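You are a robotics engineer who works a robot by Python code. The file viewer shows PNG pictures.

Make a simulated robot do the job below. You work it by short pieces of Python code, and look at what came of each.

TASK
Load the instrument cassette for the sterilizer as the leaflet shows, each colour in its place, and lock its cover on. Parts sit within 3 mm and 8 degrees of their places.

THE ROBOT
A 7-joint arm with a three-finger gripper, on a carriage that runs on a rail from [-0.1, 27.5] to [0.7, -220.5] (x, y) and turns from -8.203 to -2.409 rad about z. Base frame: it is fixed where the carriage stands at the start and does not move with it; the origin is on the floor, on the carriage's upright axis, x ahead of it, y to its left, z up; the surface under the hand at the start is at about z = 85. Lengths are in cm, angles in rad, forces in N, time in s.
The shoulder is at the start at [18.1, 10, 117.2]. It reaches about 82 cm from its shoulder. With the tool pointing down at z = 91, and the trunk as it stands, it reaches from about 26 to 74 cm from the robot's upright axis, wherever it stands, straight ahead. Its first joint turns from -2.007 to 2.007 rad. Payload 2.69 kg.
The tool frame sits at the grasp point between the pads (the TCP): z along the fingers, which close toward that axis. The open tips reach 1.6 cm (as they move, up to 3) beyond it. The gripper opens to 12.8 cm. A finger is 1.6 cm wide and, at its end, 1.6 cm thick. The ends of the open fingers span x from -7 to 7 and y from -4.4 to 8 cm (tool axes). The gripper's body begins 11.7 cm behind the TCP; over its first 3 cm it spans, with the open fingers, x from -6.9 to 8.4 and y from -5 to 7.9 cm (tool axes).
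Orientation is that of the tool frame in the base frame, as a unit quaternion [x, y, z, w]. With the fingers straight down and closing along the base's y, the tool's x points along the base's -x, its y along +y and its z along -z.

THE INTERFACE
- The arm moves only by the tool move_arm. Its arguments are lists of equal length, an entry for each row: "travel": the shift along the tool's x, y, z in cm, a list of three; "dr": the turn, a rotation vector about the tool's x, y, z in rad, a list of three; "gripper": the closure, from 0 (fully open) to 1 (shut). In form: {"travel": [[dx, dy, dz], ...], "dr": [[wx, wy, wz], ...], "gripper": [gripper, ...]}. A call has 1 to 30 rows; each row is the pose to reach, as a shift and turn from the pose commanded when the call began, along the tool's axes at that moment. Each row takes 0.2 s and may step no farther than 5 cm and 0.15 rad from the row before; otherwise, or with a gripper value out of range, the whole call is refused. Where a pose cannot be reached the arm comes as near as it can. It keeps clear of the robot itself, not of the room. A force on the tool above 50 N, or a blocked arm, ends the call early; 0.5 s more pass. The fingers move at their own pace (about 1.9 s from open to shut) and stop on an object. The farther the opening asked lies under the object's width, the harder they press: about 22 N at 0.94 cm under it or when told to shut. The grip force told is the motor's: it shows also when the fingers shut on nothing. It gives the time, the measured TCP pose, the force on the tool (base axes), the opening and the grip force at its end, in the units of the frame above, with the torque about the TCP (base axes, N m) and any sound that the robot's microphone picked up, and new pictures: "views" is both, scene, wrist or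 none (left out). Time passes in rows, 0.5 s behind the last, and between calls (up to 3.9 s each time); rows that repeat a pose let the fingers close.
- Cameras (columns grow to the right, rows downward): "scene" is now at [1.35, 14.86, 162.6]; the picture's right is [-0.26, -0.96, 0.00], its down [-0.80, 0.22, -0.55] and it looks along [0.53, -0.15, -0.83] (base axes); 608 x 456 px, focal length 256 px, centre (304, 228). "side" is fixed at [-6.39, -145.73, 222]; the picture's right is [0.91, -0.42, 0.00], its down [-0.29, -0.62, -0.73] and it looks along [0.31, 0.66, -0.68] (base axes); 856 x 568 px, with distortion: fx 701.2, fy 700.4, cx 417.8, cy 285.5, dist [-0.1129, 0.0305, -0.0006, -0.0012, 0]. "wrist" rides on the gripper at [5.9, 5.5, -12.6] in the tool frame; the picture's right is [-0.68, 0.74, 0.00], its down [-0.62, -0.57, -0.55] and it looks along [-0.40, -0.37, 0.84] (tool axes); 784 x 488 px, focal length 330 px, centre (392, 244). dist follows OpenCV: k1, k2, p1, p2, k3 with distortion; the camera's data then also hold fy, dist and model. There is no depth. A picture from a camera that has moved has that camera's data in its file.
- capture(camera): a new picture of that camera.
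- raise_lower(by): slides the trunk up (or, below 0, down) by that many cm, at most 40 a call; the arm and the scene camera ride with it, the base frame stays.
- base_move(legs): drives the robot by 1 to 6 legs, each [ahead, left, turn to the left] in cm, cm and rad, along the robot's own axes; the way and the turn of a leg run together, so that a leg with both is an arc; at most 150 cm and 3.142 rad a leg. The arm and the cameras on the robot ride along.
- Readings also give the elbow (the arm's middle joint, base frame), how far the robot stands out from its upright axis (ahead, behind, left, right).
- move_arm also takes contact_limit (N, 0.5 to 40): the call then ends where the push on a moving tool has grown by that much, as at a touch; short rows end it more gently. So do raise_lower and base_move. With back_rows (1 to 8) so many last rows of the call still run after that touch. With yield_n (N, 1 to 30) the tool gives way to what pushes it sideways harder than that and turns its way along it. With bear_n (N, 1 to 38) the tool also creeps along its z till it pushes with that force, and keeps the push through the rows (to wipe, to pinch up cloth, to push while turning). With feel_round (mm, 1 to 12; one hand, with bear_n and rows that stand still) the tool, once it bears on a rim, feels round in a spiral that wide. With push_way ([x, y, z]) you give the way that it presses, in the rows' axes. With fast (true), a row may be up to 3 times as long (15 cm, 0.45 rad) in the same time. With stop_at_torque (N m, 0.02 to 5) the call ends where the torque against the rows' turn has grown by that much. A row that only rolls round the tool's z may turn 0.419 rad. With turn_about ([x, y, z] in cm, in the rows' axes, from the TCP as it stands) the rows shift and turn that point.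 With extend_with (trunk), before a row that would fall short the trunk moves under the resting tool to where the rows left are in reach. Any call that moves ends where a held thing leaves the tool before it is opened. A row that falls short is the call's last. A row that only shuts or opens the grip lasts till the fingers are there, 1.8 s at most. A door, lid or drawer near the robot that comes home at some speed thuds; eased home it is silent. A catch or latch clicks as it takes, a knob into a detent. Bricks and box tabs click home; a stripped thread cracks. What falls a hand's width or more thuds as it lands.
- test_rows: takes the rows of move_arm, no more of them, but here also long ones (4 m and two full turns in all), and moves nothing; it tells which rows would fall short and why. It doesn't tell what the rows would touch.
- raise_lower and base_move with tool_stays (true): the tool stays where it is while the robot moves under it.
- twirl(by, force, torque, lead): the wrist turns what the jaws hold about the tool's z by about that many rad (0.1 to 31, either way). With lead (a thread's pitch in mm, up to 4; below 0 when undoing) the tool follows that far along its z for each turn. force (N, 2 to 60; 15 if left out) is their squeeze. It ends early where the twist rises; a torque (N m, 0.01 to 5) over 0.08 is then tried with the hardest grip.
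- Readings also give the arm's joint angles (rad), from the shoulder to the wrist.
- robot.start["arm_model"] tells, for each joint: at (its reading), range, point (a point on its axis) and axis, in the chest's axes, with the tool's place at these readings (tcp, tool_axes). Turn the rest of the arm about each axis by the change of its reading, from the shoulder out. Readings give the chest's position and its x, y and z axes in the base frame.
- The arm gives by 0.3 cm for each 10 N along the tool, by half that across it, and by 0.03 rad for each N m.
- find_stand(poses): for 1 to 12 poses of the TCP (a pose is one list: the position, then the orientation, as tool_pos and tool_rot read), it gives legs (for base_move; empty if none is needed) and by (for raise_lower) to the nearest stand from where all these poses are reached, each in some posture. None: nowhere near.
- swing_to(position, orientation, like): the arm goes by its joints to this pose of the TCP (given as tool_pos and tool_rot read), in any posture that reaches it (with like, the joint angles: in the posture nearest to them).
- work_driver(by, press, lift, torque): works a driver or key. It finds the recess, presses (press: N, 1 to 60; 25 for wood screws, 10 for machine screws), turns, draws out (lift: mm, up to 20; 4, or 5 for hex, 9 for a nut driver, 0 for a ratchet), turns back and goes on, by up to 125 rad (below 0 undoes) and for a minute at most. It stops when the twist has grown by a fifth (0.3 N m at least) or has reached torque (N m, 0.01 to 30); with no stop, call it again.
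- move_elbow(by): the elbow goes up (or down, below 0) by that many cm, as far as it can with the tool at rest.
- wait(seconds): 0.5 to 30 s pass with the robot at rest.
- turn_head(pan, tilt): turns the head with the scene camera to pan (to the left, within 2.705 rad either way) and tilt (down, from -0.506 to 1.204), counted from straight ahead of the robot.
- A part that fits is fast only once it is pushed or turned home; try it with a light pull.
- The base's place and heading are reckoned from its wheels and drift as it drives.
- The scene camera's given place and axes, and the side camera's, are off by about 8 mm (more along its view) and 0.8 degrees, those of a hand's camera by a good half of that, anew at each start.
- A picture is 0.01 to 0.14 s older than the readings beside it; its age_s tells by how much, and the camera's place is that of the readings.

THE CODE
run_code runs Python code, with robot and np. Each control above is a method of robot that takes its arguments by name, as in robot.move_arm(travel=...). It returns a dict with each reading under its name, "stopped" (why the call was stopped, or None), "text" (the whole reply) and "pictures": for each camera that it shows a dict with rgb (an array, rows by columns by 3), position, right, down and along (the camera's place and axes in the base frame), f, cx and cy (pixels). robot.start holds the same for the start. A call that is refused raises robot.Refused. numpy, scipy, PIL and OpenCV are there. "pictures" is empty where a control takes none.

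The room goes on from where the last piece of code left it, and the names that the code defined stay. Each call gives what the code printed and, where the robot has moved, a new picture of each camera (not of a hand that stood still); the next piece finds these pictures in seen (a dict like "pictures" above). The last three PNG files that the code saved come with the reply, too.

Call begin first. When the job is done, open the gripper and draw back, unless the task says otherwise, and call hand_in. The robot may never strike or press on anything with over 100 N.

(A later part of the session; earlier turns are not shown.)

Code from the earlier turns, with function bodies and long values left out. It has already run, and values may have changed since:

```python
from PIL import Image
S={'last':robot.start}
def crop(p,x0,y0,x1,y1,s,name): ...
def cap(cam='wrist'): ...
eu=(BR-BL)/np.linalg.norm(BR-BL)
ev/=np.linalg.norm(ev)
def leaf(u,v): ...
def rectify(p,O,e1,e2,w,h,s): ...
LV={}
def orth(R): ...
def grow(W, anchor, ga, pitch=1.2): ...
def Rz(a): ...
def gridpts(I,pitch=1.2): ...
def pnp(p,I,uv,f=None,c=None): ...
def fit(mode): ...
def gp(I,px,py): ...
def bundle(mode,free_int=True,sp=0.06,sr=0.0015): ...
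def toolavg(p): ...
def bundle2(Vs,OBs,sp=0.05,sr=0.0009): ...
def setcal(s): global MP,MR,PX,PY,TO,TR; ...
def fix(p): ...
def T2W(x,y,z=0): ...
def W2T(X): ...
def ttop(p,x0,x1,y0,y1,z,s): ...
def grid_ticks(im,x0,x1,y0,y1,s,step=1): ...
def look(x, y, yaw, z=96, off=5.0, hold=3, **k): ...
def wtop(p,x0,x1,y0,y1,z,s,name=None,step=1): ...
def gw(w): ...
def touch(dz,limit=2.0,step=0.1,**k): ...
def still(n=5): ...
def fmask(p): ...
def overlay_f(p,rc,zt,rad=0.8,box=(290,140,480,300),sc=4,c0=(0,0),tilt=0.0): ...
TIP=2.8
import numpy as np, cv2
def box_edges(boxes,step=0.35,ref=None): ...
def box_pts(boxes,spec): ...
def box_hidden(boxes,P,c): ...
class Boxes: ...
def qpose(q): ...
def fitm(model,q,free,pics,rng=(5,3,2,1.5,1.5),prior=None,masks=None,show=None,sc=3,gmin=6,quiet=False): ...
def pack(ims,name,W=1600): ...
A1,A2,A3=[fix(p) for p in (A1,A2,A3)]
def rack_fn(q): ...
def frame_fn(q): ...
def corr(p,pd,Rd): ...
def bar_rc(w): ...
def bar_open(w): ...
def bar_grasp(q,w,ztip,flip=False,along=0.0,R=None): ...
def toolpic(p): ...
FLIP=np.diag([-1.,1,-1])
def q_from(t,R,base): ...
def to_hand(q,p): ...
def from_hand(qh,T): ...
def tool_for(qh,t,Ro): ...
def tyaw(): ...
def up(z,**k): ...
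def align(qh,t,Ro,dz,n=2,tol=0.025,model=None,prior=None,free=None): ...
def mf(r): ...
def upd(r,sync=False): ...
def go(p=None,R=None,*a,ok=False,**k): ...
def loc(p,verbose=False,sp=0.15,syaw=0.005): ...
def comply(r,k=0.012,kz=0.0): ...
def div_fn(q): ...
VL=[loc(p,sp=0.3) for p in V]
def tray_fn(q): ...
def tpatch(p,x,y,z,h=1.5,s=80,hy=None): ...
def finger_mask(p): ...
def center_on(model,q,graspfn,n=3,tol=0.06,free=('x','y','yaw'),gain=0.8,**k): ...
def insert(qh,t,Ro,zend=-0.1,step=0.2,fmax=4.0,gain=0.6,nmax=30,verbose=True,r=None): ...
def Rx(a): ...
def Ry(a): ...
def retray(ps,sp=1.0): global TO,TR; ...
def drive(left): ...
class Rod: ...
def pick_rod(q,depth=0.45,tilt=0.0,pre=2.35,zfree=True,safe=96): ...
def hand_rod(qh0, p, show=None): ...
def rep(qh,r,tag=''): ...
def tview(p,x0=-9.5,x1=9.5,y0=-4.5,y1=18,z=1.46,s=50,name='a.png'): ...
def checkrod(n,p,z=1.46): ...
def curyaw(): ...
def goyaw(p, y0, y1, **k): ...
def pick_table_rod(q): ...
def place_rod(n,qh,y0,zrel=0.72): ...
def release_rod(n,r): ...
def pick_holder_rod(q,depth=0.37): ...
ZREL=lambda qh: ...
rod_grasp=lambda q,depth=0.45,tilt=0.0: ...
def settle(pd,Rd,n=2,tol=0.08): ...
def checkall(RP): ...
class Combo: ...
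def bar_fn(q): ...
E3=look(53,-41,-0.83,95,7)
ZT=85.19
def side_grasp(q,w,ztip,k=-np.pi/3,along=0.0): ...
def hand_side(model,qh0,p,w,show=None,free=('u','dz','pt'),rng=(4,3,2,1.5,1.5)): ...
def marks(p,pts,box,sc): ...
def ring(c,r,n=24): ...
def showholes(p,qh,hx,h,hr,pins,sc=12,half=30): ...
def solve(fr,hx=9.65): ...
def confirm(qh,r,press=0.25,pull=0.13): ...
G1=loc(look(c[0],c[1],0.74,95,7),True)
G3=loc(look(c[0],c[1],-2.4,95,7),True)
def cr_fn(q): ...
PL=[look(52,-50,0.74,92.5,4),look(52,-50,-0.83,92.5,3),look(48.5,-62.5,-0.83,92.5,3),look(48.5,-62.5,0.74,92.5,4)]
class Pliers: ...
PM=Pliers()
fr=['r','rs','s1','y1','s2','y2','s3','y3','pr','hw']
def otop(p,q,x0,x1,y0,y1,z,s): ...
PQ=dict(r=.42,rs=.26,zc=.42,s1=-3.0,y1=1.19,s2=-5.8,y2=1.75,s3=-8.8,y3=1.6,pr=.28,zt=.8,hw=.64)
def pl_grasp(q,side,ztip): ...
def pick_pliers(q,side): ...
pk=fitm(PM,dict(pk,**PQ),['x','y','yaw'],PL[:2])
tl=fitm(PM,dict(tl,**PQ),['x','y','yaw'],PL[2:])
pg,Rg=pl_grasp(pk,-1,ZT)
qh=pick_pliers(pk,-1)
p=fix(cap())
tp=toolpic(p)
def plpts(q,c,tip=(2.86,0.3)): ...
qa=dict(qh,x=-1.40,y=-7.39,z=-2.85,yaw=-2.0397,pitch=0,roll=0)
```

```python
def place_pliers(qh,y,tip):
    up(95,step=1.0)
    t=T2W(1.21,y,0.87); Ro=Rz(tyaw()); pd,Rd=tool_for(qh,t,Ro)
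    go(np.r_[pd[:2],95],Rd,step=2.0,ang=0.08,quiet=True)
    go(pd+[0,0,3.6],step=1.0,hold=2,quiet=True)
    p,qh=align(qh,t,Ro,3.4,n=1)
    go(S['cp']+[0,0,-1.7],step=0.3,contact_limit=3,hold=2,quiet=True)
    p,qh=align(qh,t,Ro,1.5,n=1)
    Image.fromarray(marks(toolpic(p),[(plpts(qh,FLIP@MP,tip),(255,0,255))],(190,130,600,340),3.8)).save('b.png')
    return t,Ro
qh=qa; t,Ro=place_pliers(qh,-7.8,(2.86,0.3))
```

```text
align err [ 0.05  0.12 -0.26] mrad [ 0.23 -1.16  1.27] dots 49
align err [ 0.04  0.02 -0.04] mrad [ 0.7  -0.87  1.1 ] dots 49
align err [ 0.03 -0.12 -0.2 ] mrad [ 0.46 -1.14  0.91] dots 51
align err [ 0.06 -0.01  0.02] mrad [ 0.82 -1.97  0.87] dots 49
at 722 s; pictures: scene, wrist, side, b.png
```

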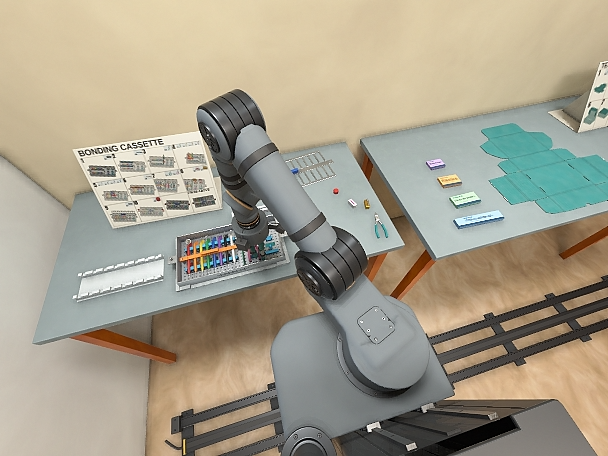

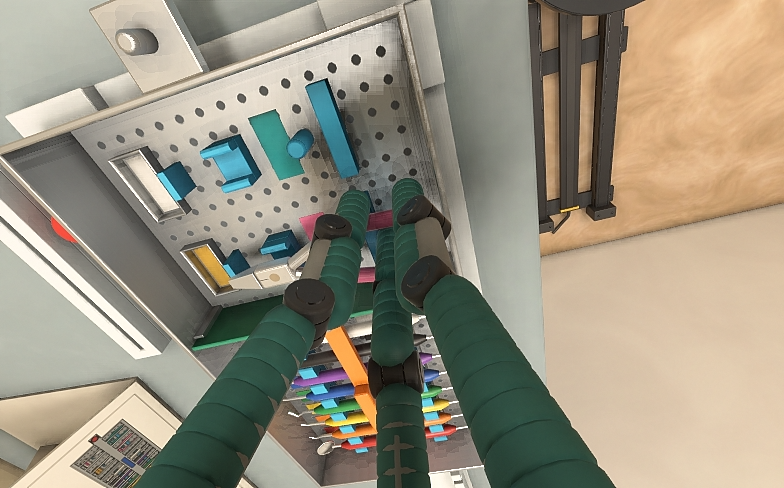

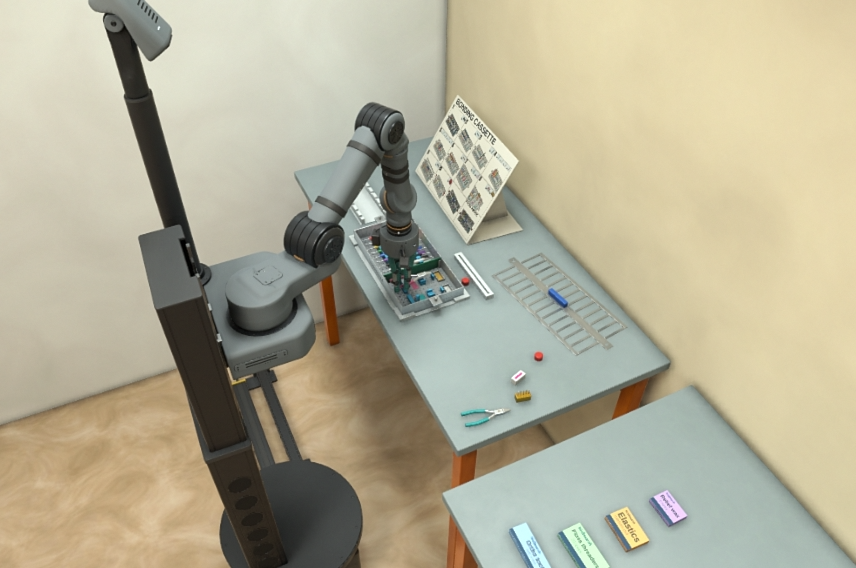

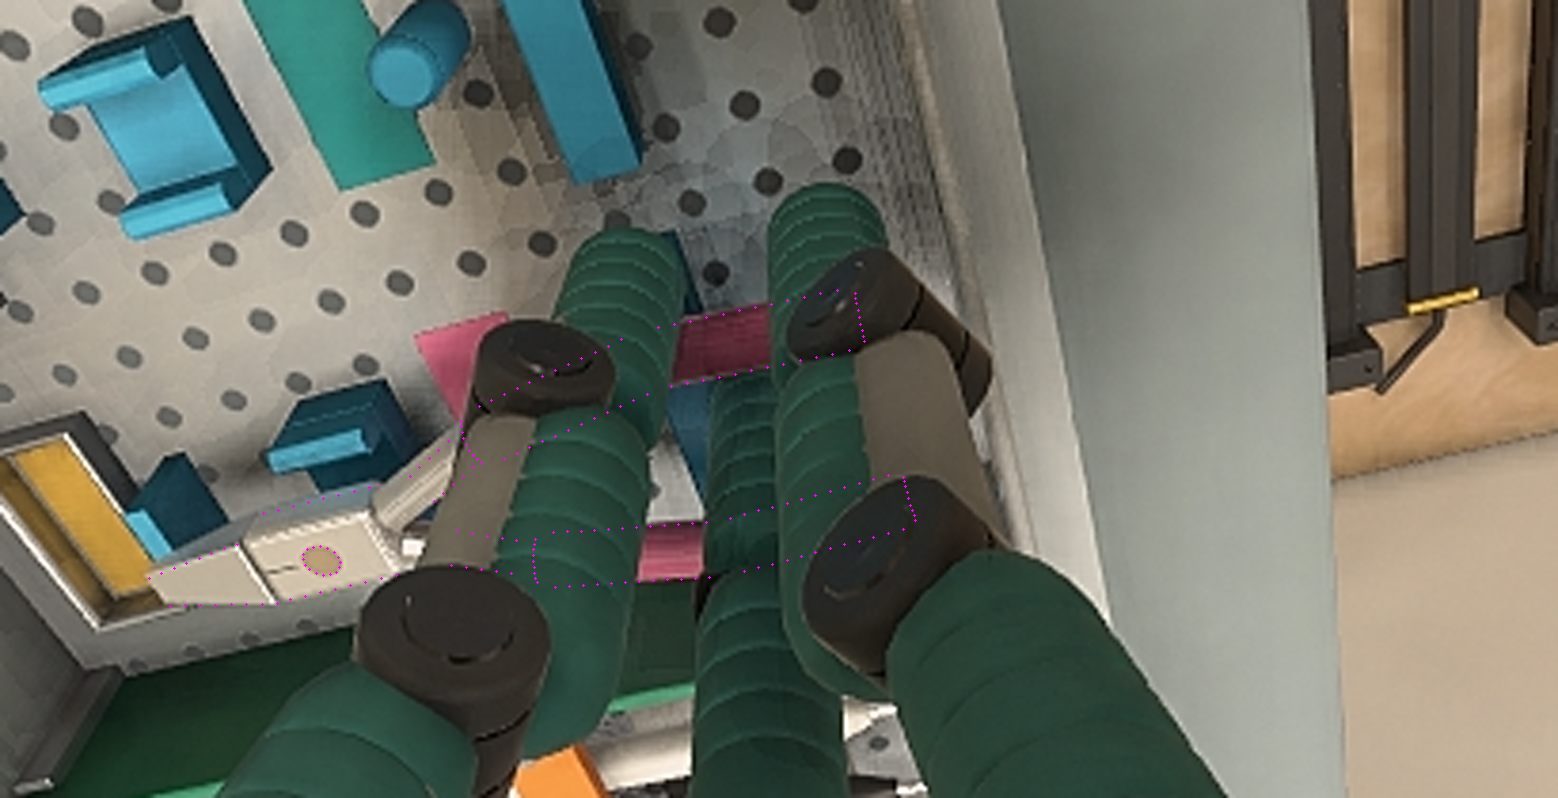

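```python
r,p=insert(qh,t,Ro,zend=-0.25,step=0.14,fmax=1.2)
e=W2T(qpose(from_hand(qh,p['T']))[0])
def check_pliers(y,ps,show='a.png'):
    c=T2W(1.2,y,0.87); q=fitm(PM,dict(PQ,x=c[0],y=c[1],z=c[2],yaw=tyaw()),['x','y','yaw']+(['z','pitch','roll'] if len(ps)>1 else []),ps,rng=(4,3,2,1.5),show=show,quiet=True); print(W2T(qpose(q)[0]),np.round([q['yaw']-tyaw(),q.get('pitch',0),q.get('roll',0)],4).tolist())
if e[2]<1.05:
    r=go(S['cp']+[0,0,0.03*max(0,mf(r)[2])],g=gw(2.15),hold=5); up(94,step=0.7)
    c=T2W(0,-7.8); p1=loc(look(c[0],c[1],2.2,94,4),True); p2=loc(look(c[0]-2,c[1],0.74,94,6),True); check_pliers(-7.8,[p1,p2])
```

```text
F [-0.07 -0.14 -0.39] T [0.05, 0.07, 0.02] obj [ 1.24 -7.82  2.21] ypr [-1.  2. -1.] w 1.65 n 48
 F [ 0.08 -0.01 -0.91] T [0.01, -0.02, 0.01] obj [ 1.26 -7.72  2.04] ypr [-1.  2. -1.] w 1.65 n 49
 F [ 0.1   0.1  -0.81] T [-0.01, 0.03, 0.0] obj [ 1.24 -7.82  1.92] ypr [-1.  2. -1.] w 1.65 n 47
 F [-0.34 -0.1  -1.02] T [0.0, 0.0, 0.02] obj [ 1.24 -7.82  1.8 ] ypr [-1.  1. -0.] w 1.65 n 48
 F [-0.13 -0.12 -0.63] T [-0.03, 0.02, 0.02] obj [ 1.24 -7.82  1.68] ypr [-1.  1. -1.] w 1.65 n 47
 F [ 0.22  0.3  -0.62] T [0.02, -0.01, 0.08] obj [ 1.15 -7.81  1.52] ypr [ 0.  1. -1.] w 1.65 n 49
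 F [-0.02  0.28 -1.07] T [-0.01, 0.06, 0.0] obj [ 1.14 -7.81  1.39] ypr [-0.  2. -1.] w 1.65 n 48
 F [ 0.07  0.55 -0.9 ] T [-0.02, 0.05, 0.05] obj [ 1.23 -7.81  1.26] ypr [ 2. -5. -2.] w 1.65 n 46
 F [ 0.1   0.42 -0.59] T [-0.02, 0.06, 0.0] obj [ 1.23 -7.81  1.15] ypr [ 1. -5. -3.] w 1.65 n 47
 F [-0.28  2.19 -0.3 ] T [0.07, -0.03, 0.16] obj [ 1.29 -7.83  0.99] ypr [ 5.  2. -1.] w 1.65 n 46
 F [-0.08  0.68  3.71] T [0.08, -0.06, 0.1] obj [ 1.29 -7.83  0.92] ypr [ 3.  2. -0.] w 1.65 n 46
t 736.0 pos [ 46.76 -16.49  89.18] rv [ 0.85 -0.52 -0.    0.  ] F [-0.1, -0.2, -0.7] T [0.0, 0.0, 0.01] w 2.15 ff 0.1 stop None
loc n 50 d [-0.04 -0.01  0.04] [-0.45 -0.51  1.86] rms 0.17
loc n 74 d [-0.02 -0.14  0.04] [1.24 0.49 1.44] rms 0.19
[ 1.27 -7.82  1.  ] [0.0048, -0.0139, 0.0017]
at 743 s; pictures: scene, wrist, side, a.png
```

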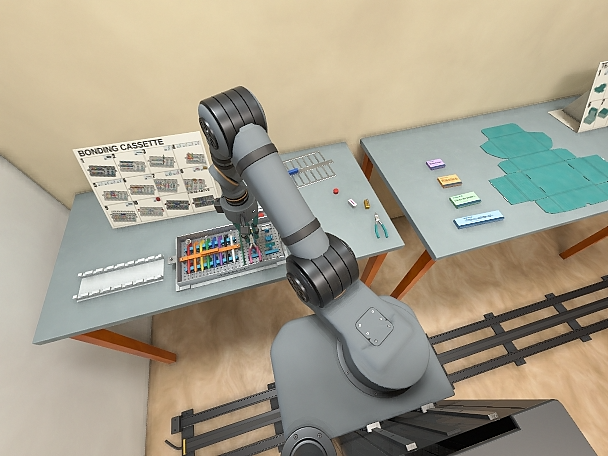

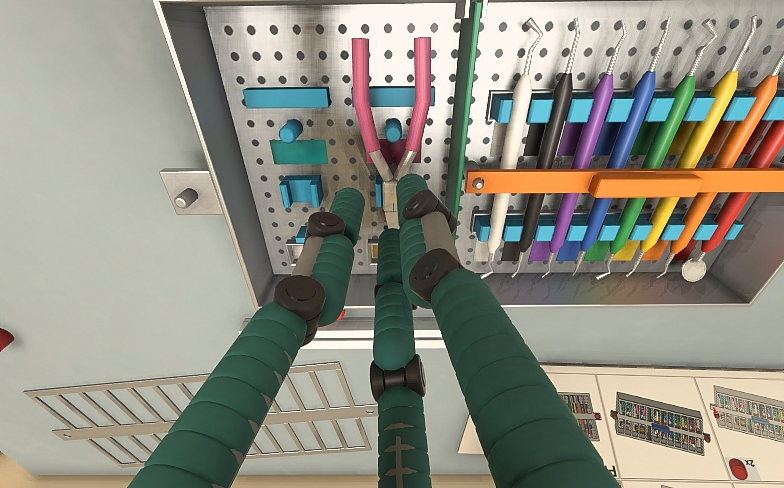

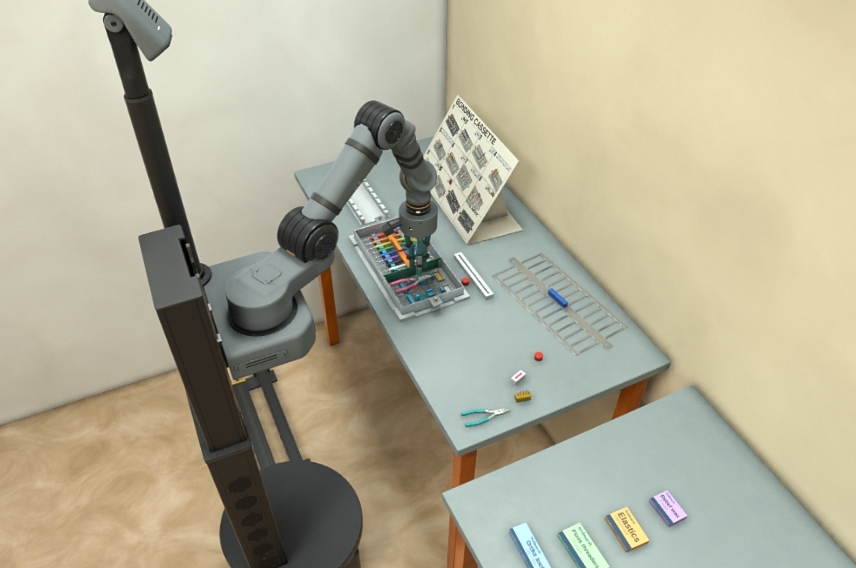

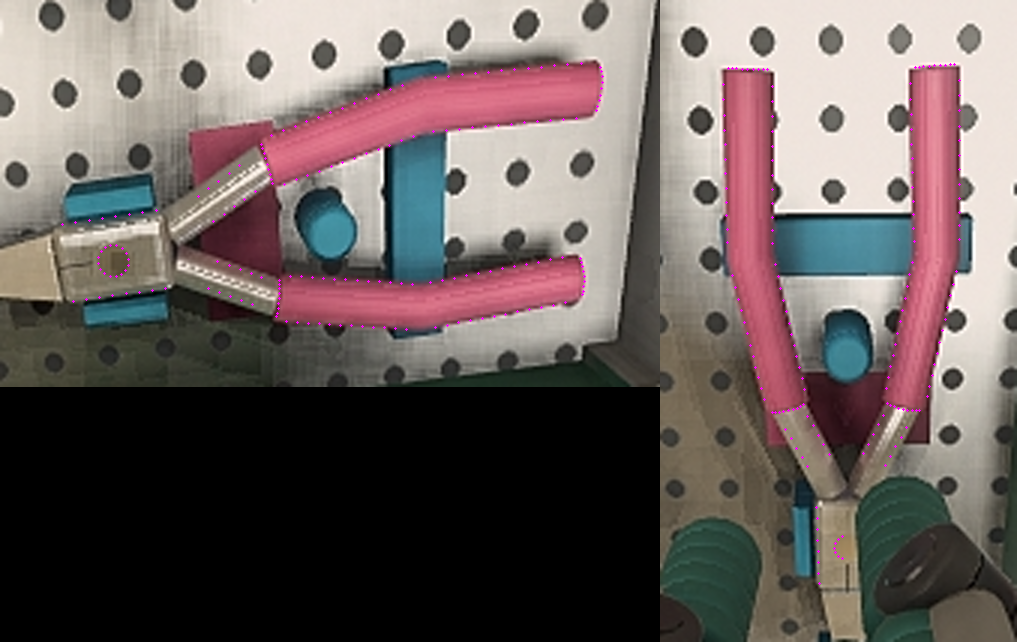

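```python
def pick_pliers2(q,side,tip):
    pg,Rg=pl_grasp(q,side,ZT)
    go(pg+[0,0,2.2],Rg,g=gw(2.5),hold=3,quiet=True)
    p,q=center_on(PM,q,lambda q:pl_grasp(q,side,ZT+1.3),n=2,free=('x','y'))
    go(S['cp']+[0,0,-0.9],step=0.3,contact_limit=3,quiet=True)
    p,q=center_on(PM,q,lambda q:pl_grasp(q,side,ZT+0.4),n=2,free=('x','y'))
    r=touch(0.8,2.5,0.07); p=fix(cap()); print('tips at',p['T'][0][2]-TIP); assert r['stopped'] and p['T'][0][2]-TIP<ZT+0.15
    go(S['cp']+[0,0,0.08],hold=2,quiet=True); p=fix(cap())
    q=fitm(PM,dict(q,z=p['T'][0][2]-TIP-0.05),['x','y','yaw'],[p],rng=(3,2,1.5,1.5),quiet=True); qh0=to_hand(q,p); print(qpose(qh0)[0],qh0['yaw'])
    go(g=gw(1.95),hold=1,quiet=True); r=go(g=gw(0.5),hold=4)
    p=fix(cap()); qh1=fitm(PM,qh0,['x','y','yaw'],[toolpic(p)])
    go(S['cp']+[0,0,1.5],step=0.25,hold=2)
    p=fix(cap()); Image.fromarray(marks(toolpic(p),[(plpts(qh1,FLIP@MP,tip),(255,0,255))],(330,160,590,300),6)).save('a.png'); return qh1
up(95.5); pg,Rg=pl_grasp(tl,1,ZT)
goyaw(np.r_[pg[:2],95],0.74,tl['yaw']+0.05-np.pi/3); print(S['last']['joint angles'])
qh=pick_pliers2(tl,1,(2.9,0.1))
```

```text
[0.059, 0.724, 0.73, 2.07, -0.098, 0.401, 0.281]
centre err [ 0.06  0.13 -0.93] mrad [-2.87 -1.74  0.63]
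centre err [ 0.04 -0.   -0.21] mrad [-2.9  -2.85  0.2 ]
centre err [-0.05  0.06  0.06] mrad [-2.14 -2.08 -0.51]
centre err [-0.06  0.08  0.1 ] mrad [-3.12 -2.25 -0.29]
centre err [-0.06  0.06 -0.08] mrad [-3.09 -1.73 -0.06]
centre err [ 0.04  0.01 -0.01] mrad [-2.76 -1.22 -0.22]
STOP: stopped in row 9: the force on the tool changed by as much as was asked; the commanded pose now lies on the row's line, as far along as the tool got
t 756.1 pos [ 44.83 -59.65  87.97] rv [ 0.55  0.83  0.   -0.  ] F [-0.4, -0.2, 0.5] T [-0.03, -0.02, 0.0] w 2.46 ff 0.0 stop stopped in row 9: the force on the tool changed by as much as was asked; the commanded pose now lies on the row's line, as far along as the tool got
tips at 85.1299278416421
[ 5.8   4.94 -2.83] 0.9958212074013406
t 759.4 pos [ 44.93 -59.56  88.08] rv [ 0.55  0.83  0.   -0.  ] F [-0.7, -0.1, 0.3] T [-0.04, 0.01, -0.03] w 1.61 ff 21.3 stop None
{'x': 5.7, 'y': 5.0, 'yaw': 0.9947} n [95] med 0.22
t 761.1 pos [ 45.   -59.63  89.65] rv [ 0.55  0.83  0.   -0.  ] F [0.0, 0.1, -0.3] T [0.02, 0.01, -0.01] w 1.61 ff 21.3 stop None
at 761 s; pictures: scene, wrist, side, a.png
```

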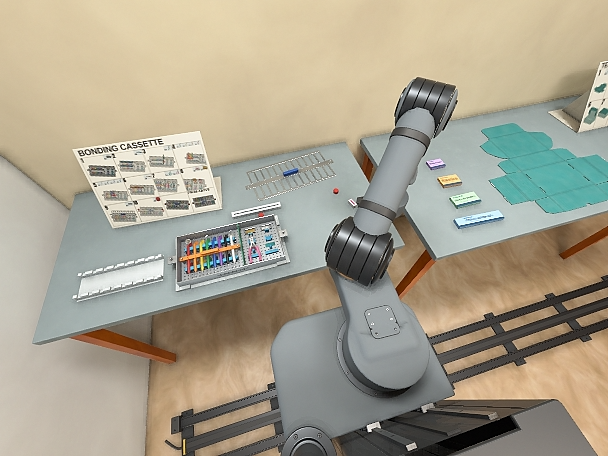

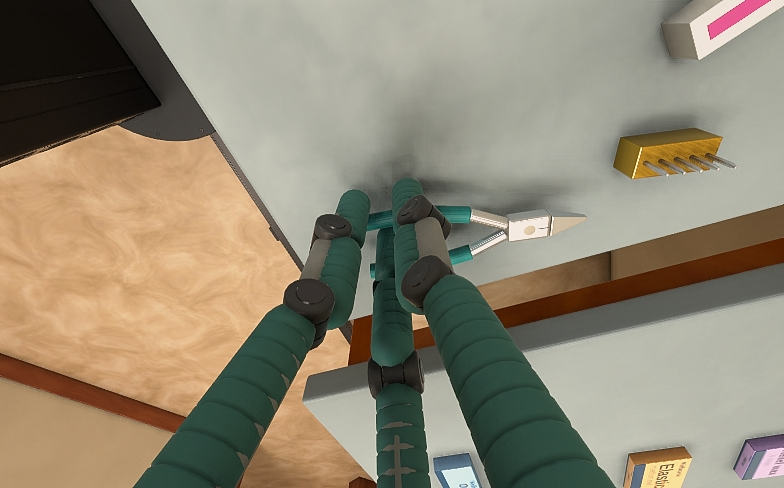

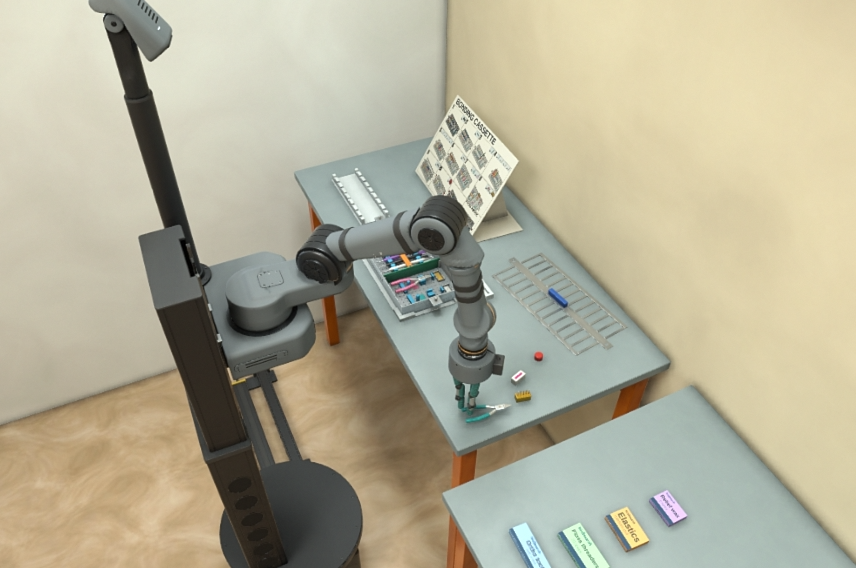

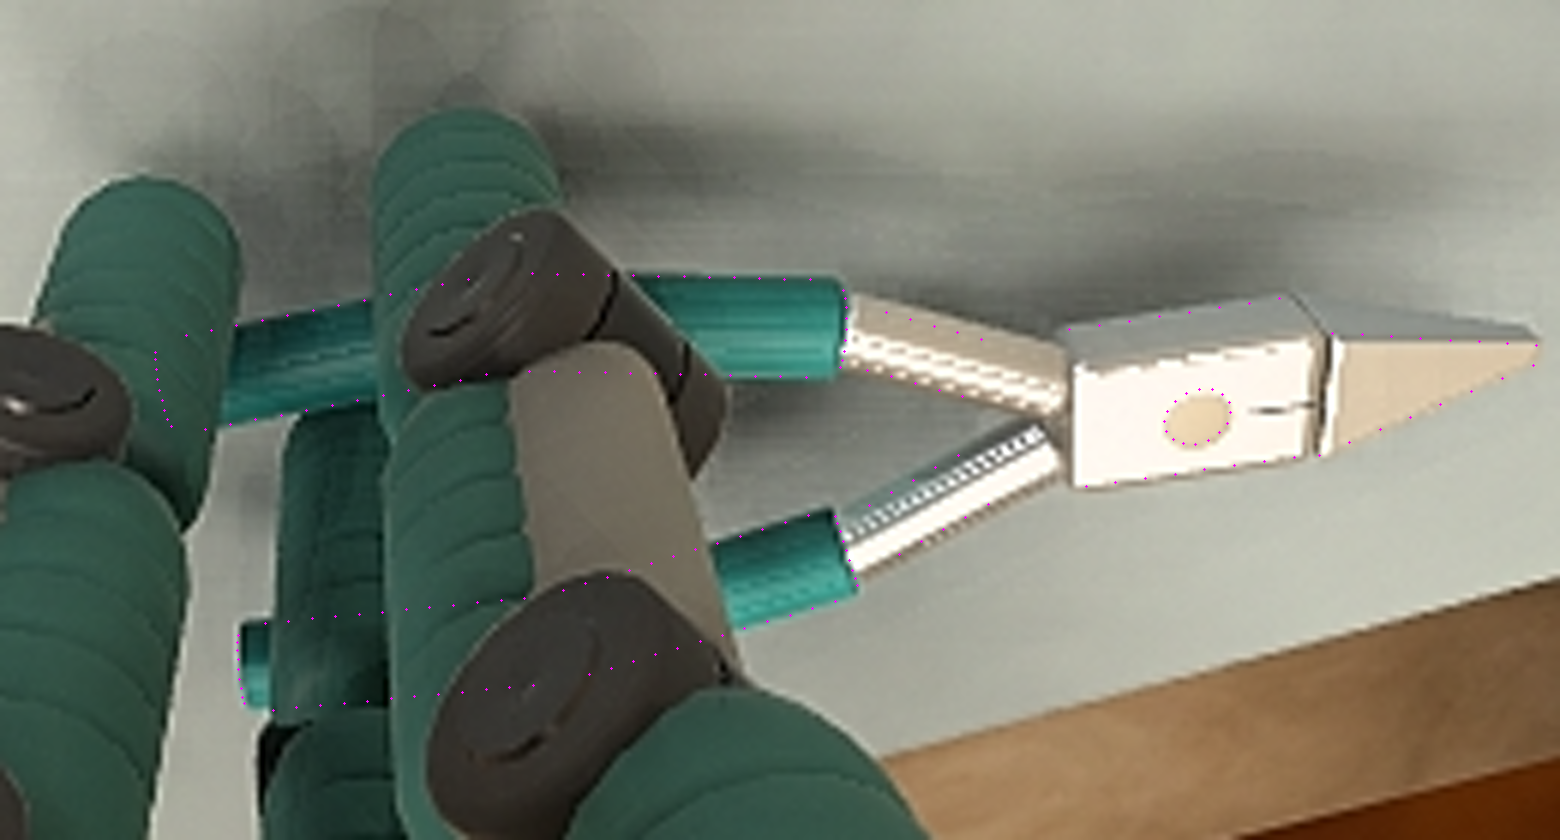

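```python
t,Ro=place_pliers(qh,-13.98,(2.9,0.1))
r,p=insert(qh,t,Ro,zend=-0.25,step=0.14,fmax=1.2)
e=W2T(qpose(from_hand(qh,p['T']))[0])
if e[2]<1.05:
    r=go(S['cp']+[0,0,0.03*max(0,mf(r)[2])],g=gw(2.05),hold=5); up(95,step=0.7); go(g=0,quiet=True)
    c=T2W(-1,-11); PP=[loc(look(c[0],c[1],-0.83,95,7),True),loc(look(c[0],c[1],0.74,95,7),True),loc(look(c[0],c[1],2.3,95,7),True)]
    check_pliers(-7.8,PP,None); check_pliers(-13.98,PP,None)
    pack([tview(p,-9,9,-18,-4,1.5,38,None) for p in PP],'a.png',1700)
```

```text
align err [-0.    0.05 -0.25] mrad [-5.63  1.17 -1.6 ] dots 45
align err [-0.01  0.04 -0.03] mrad [ 1.61 -2.25 -1.53] dots 43
align err [ 0.03  0.02 -0.21] mrad [ 2.04 -1.69 -1.87] dots 38
align err [0.04 0.02 0.02] mrad [ 2.   -2.01 -1.72] dots 36
 F [ 0.14 -0.04 -0.74] T [-0.02, 0.01, -0.03] obj [  1.17 -13.98   2.21] ypr [ 2.  2. -2.] w 1.58 n 36
 F [ 0.17 -0.1  -0.95] T [0.03, 0.0, 0.0] obj [  1.18 -13.97   2.06] ypr [ 2.  2. -3.] w 1.58 n 35
 F [ 0.2  -0.09 -0.37] T [0.0, 0.03, 0.01] obj [  1.2  -13.96   1.88] ypr [ 2.  2. -2.] w 1.58 n 37
 F [ 0.05 -0.11 -0.68] T [0.02, 0.08, -0.01] obj [  1.21 -13.95   1.76] ypr [ 2.  1. -1.] w 1.58 n 37
 F [-0.14 -0.04 -0.91] T [0.03, 0.04, -0.01] obj [  1.19 -14.01   1.59] ypr [ 2.  1. -2.] w 1.58 n 36
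 F [-0.17 -0.02 -0.59] T [0.03, 0.01, -0.02] obj [  1.19 -14.     1.43] ypr [ 2.  2. -2.] w 1.58 n 36
 F [ 0.02  0.01 -0.73] T [0.0, 0.03, 0.04] obj [  1.26 -13.95   1.23] ypr [ 2.  1. -2.] w 1.58 n 35
 F [ 0.08 -0.2  -0.86] T [0.0, 0.05, 0.03] obj [  1.25 -13.95   1.13] ypr [ 2.  2. -2.] w 1.58 n 35
 F [-0.28  0.39 -0.53] T [0.06, 0.04, 0.05] obj [  1.22 -14.01   1.01] ypr [ 3.  2. -1.] w 1.58 n 35
 F [-0.15  0.45  0.38] T [0.01, 0.02, 0.08] obj [  1.22 -14.02   0.94] ypr [-3.  2. -2.] w 1.56 n 36
 F [0.7  0.23 5.34] T [-0.05, -0.11, 0.1] obj [  1.21 -14.02   0.96] ypr [-4. -4. -2.] w 1.56 n 35
t 785.5 pos [ 46.65 -18.41  89.14] rv [0.48 0.88 0.   0.  ] F [0.5, 0.0, -0.2] T [-0.02, 0.02, 0.02] w 2.06 ff 0.0 stop None
loc n 42 d [ 0.03  0.01 -0.05] [-0.06 -0.11  0.72] rms 0.18
loc n 73 d [-0.05  0.05 -0.01] [ 1.01 -0.07  0.39] rms 0.19
loc n 65 d [ 0.01 -0.04  0.03] [ 0.2   0.41 -0.84] rms 0.15
[ 1.27 -7.79  0.91] [0.0091, 0.0056, 0.0033]
[  1.23 -13.99   0.99] [0.0071, -0.0079, 0.0068]
at 797 s; pictures: scene, wrist, side, b.png, a.png
```

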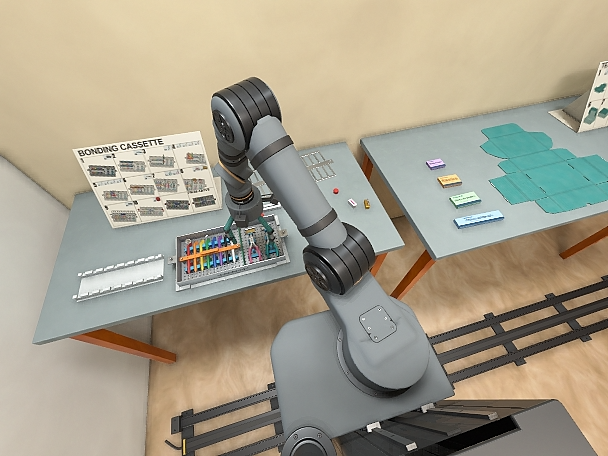

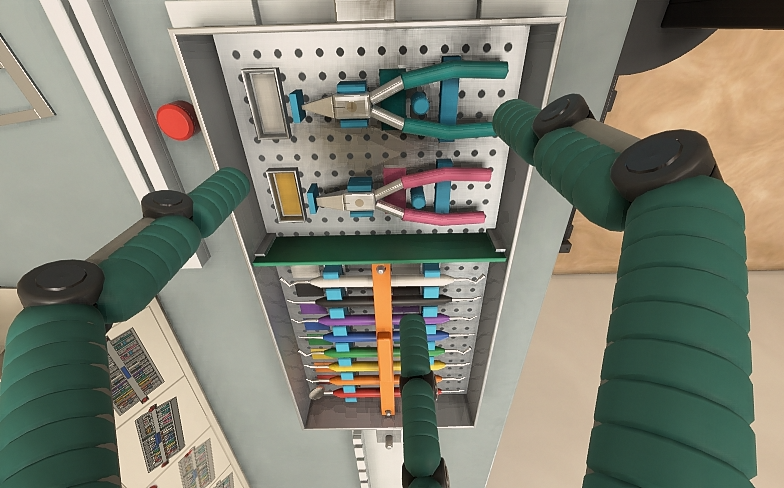

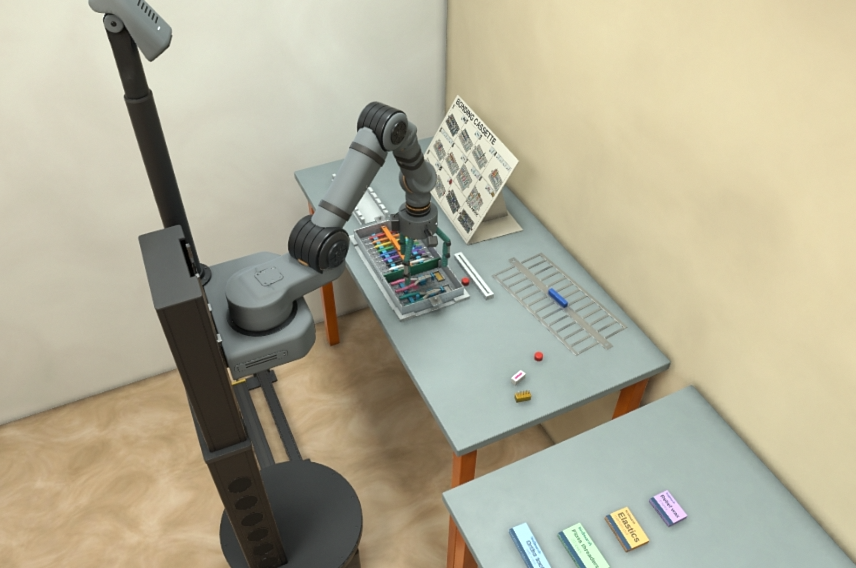

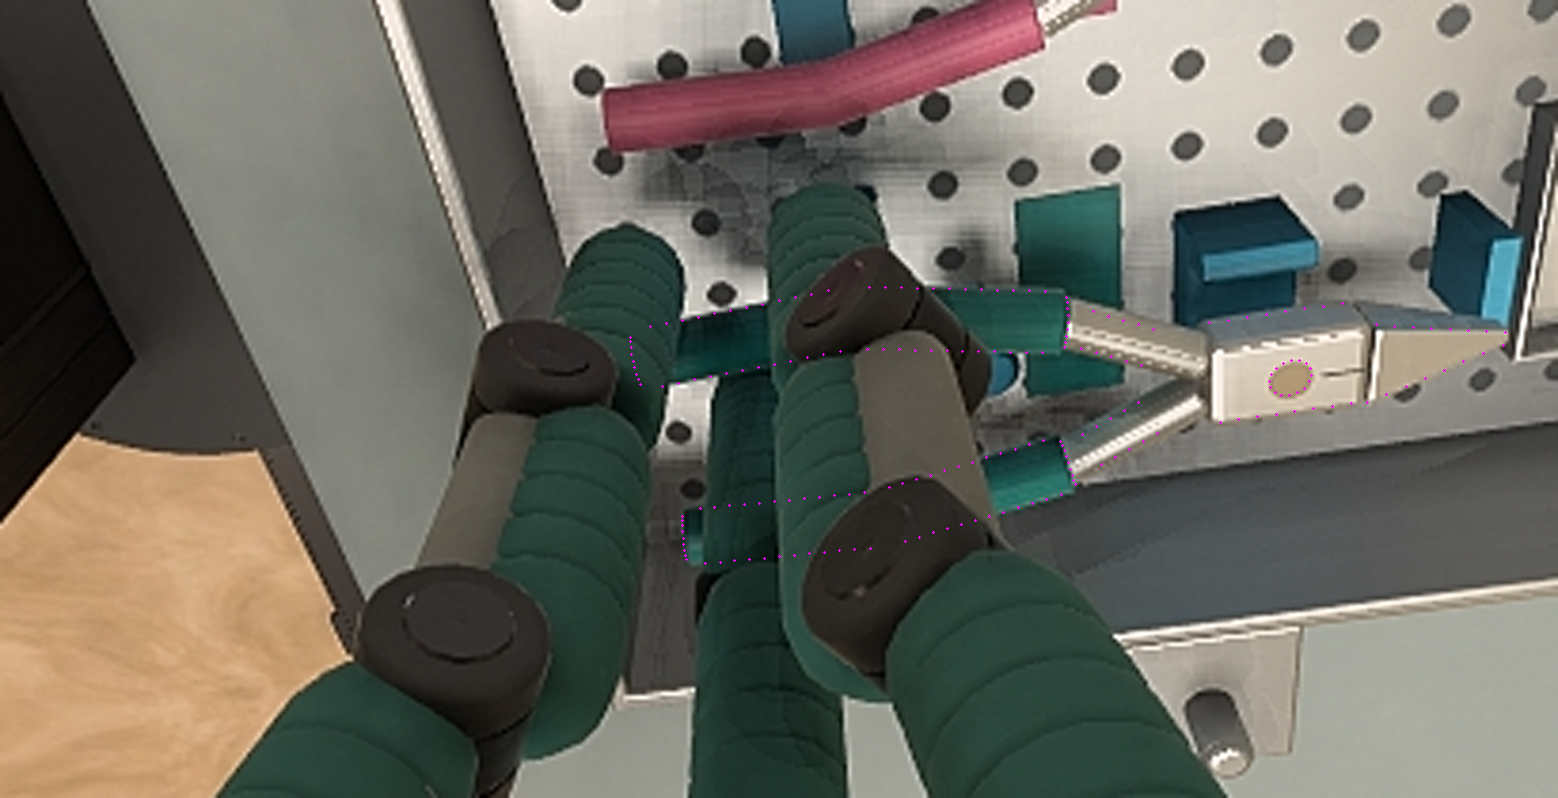

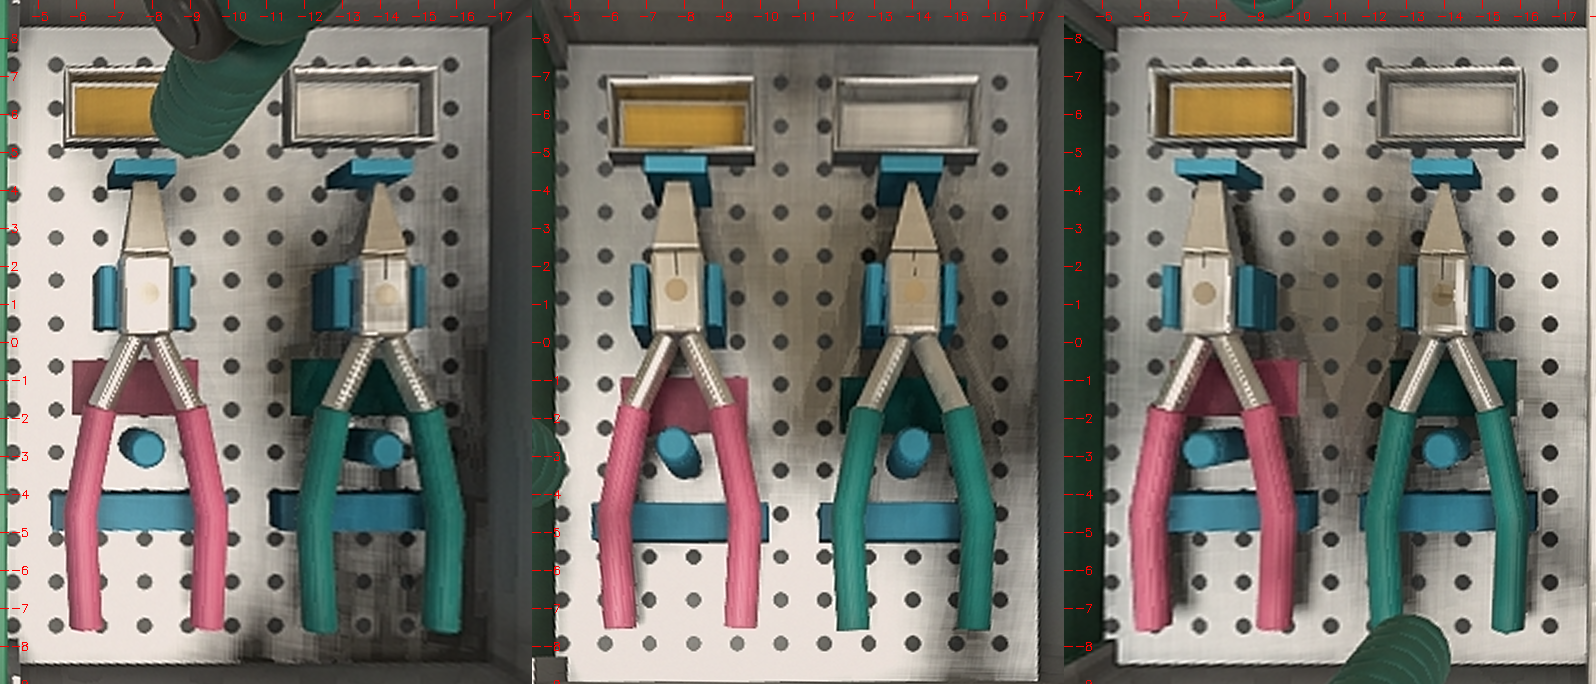

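```python
up(96); goyaw([55,-45,96],2.3,0.74); go(g=gw(3),quiet=True)
KB=[look(60,-59,0.74,93.5,5),look(60,-59,-0.83,93.5,4)]
go(S['cp']+[0,0,0.5],quiet=True); KB.append(look(60,-59,-2.4,93.5,5))
pack([wtop(p,55,66,-65,-53,86.9,44) for p in KB],'a.png',1700)
pack([grid_ticks(ttop(p,4,9.5,-17,-5,0.8,65),4,9.5,-17,-5,65) for p in (G1,G3,PP[1],PP[2])],'b.png',1600)
```

```text
at 813 s; pictures: scene, wrist, side, a.png, b.png
```

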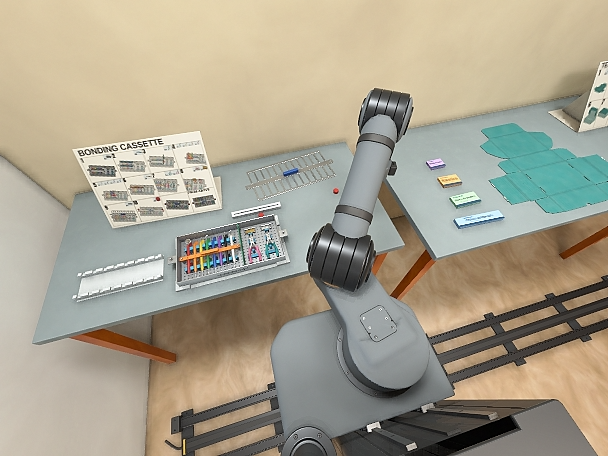

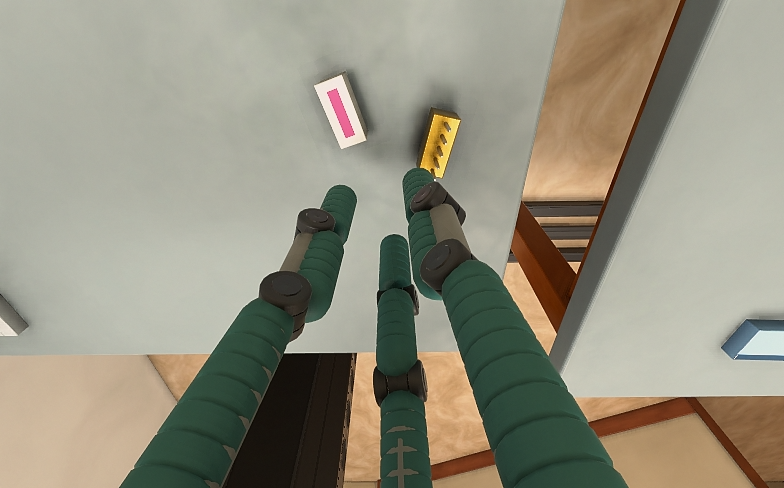

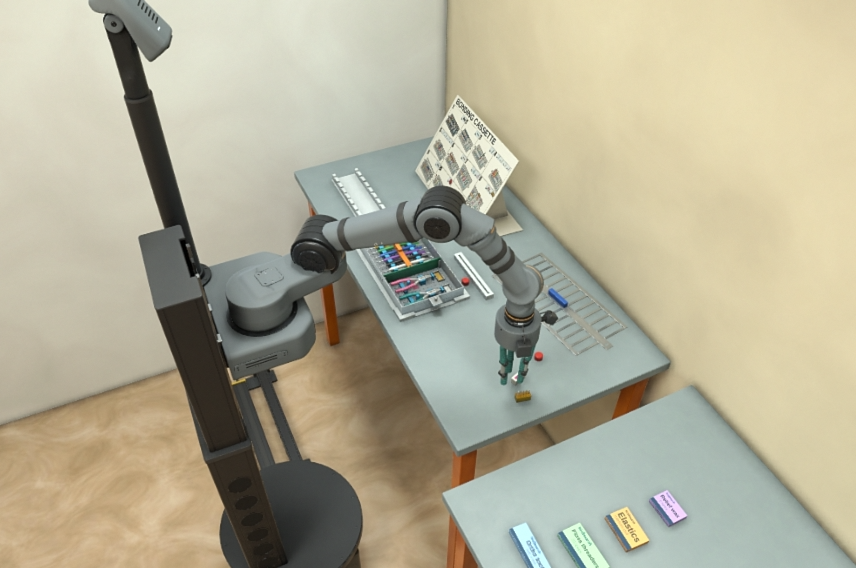

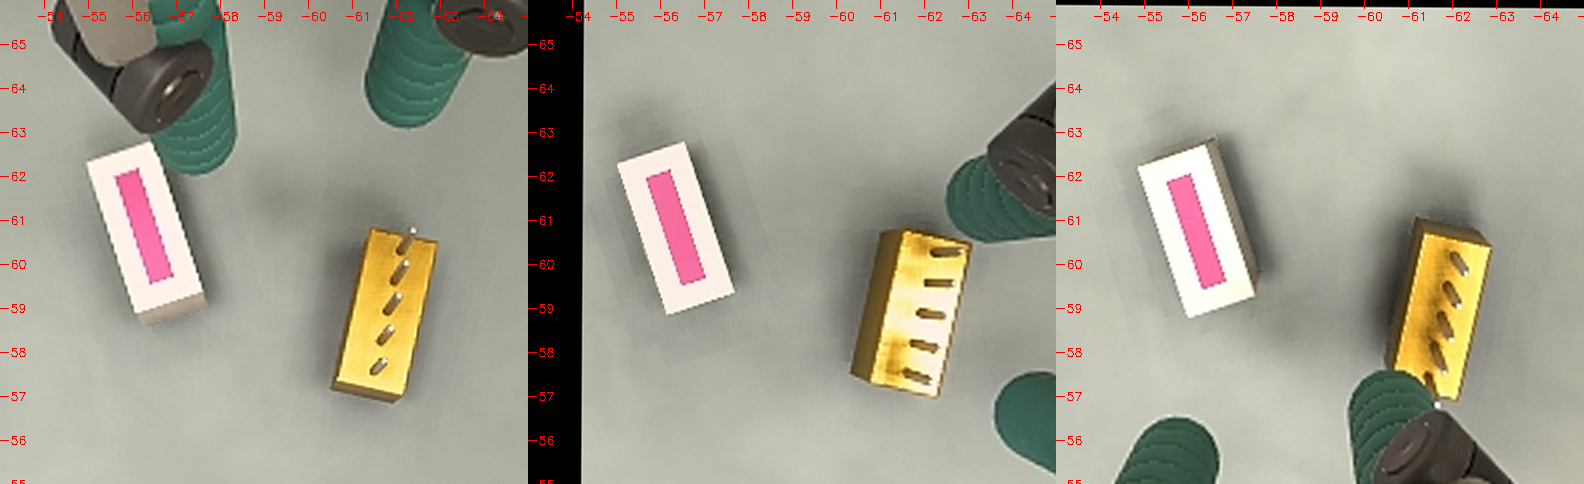

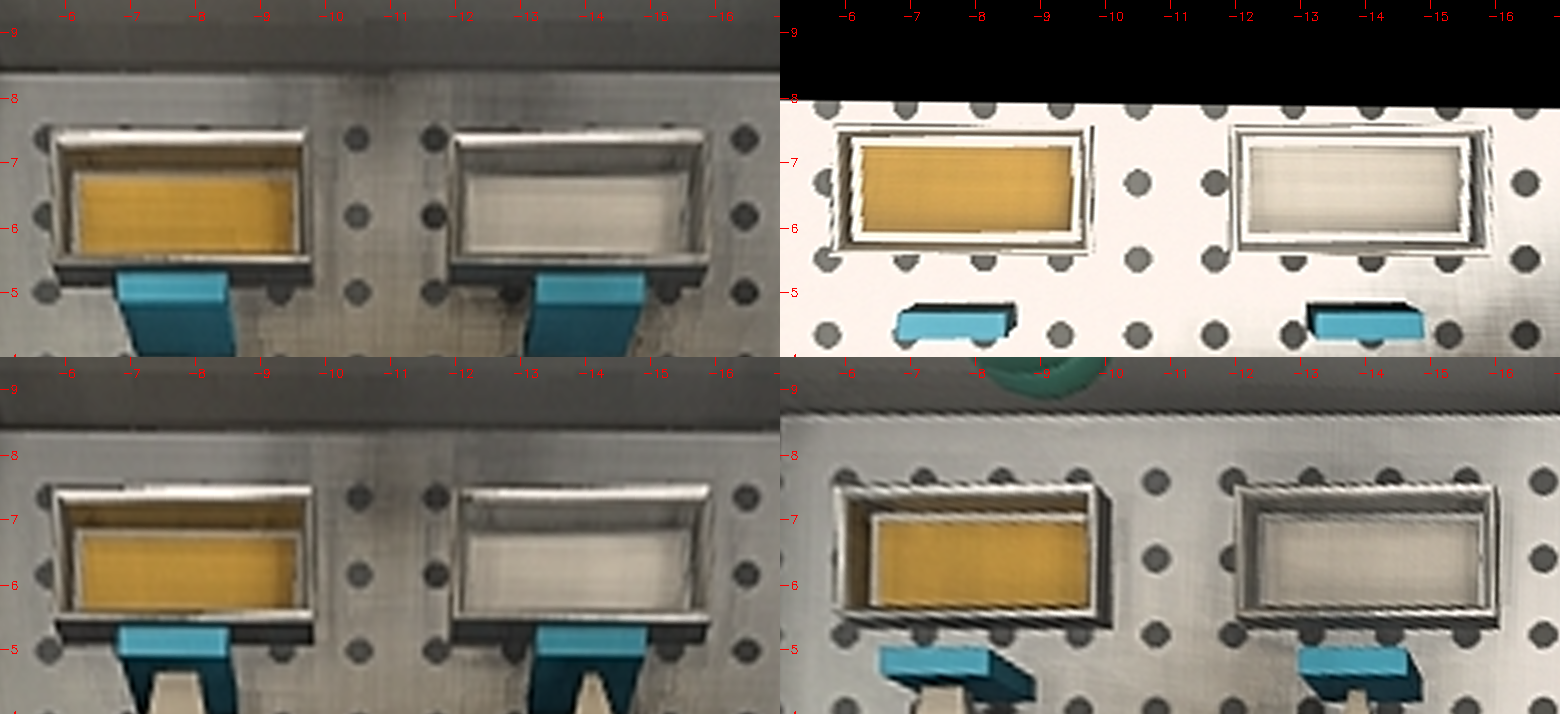

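```python
def blk_fn(q): return [([-q['L']/2,-q['w']/2,0],[q['L']/2,q['w']/2,q['h']])]
BK=Boxes(blk_fn,0.12)
allv=KB+[A2,E3]
gq=fitm(BK,dict(x=58.9,y=-61.7,z=ZT,yaw=-0.25,L=3.6,w=1.6,h=1.7),['x','y','yaw','L','w','h'],KB,show='a.png',sc=5)
wq=fitm(BK,dict(x=60.8,y=-56.3,z=ZT,yaw=0.32,L=3.6,w=1.6,h=1.7),['x','y','yaw','L','w','h'],KB)
ims=[]
for y in (-7.8,-13.97):
    for p in (G1,G3,PP[2],VL[8]): ims.append(tpatch(p,6.6,y,0.6,1.4,80,2.4))
pack(ims,'b.png',1600)
```

```text
{'x': 58.88, 'y': -61.81, 'yaw': -0.216, 'L': 3.49, 'w': 1.42, 'h': 1.82} n [156, 145, 113] med 0.39
{'x': 60.79, 'y': -56.31, 'yaw': 0.3203, 'L': 3.5, 'w': 1.56, 'h': 2.35} n [98, 116, 125] med 0.09
at 813 s; pictures: a.png, b.png
```

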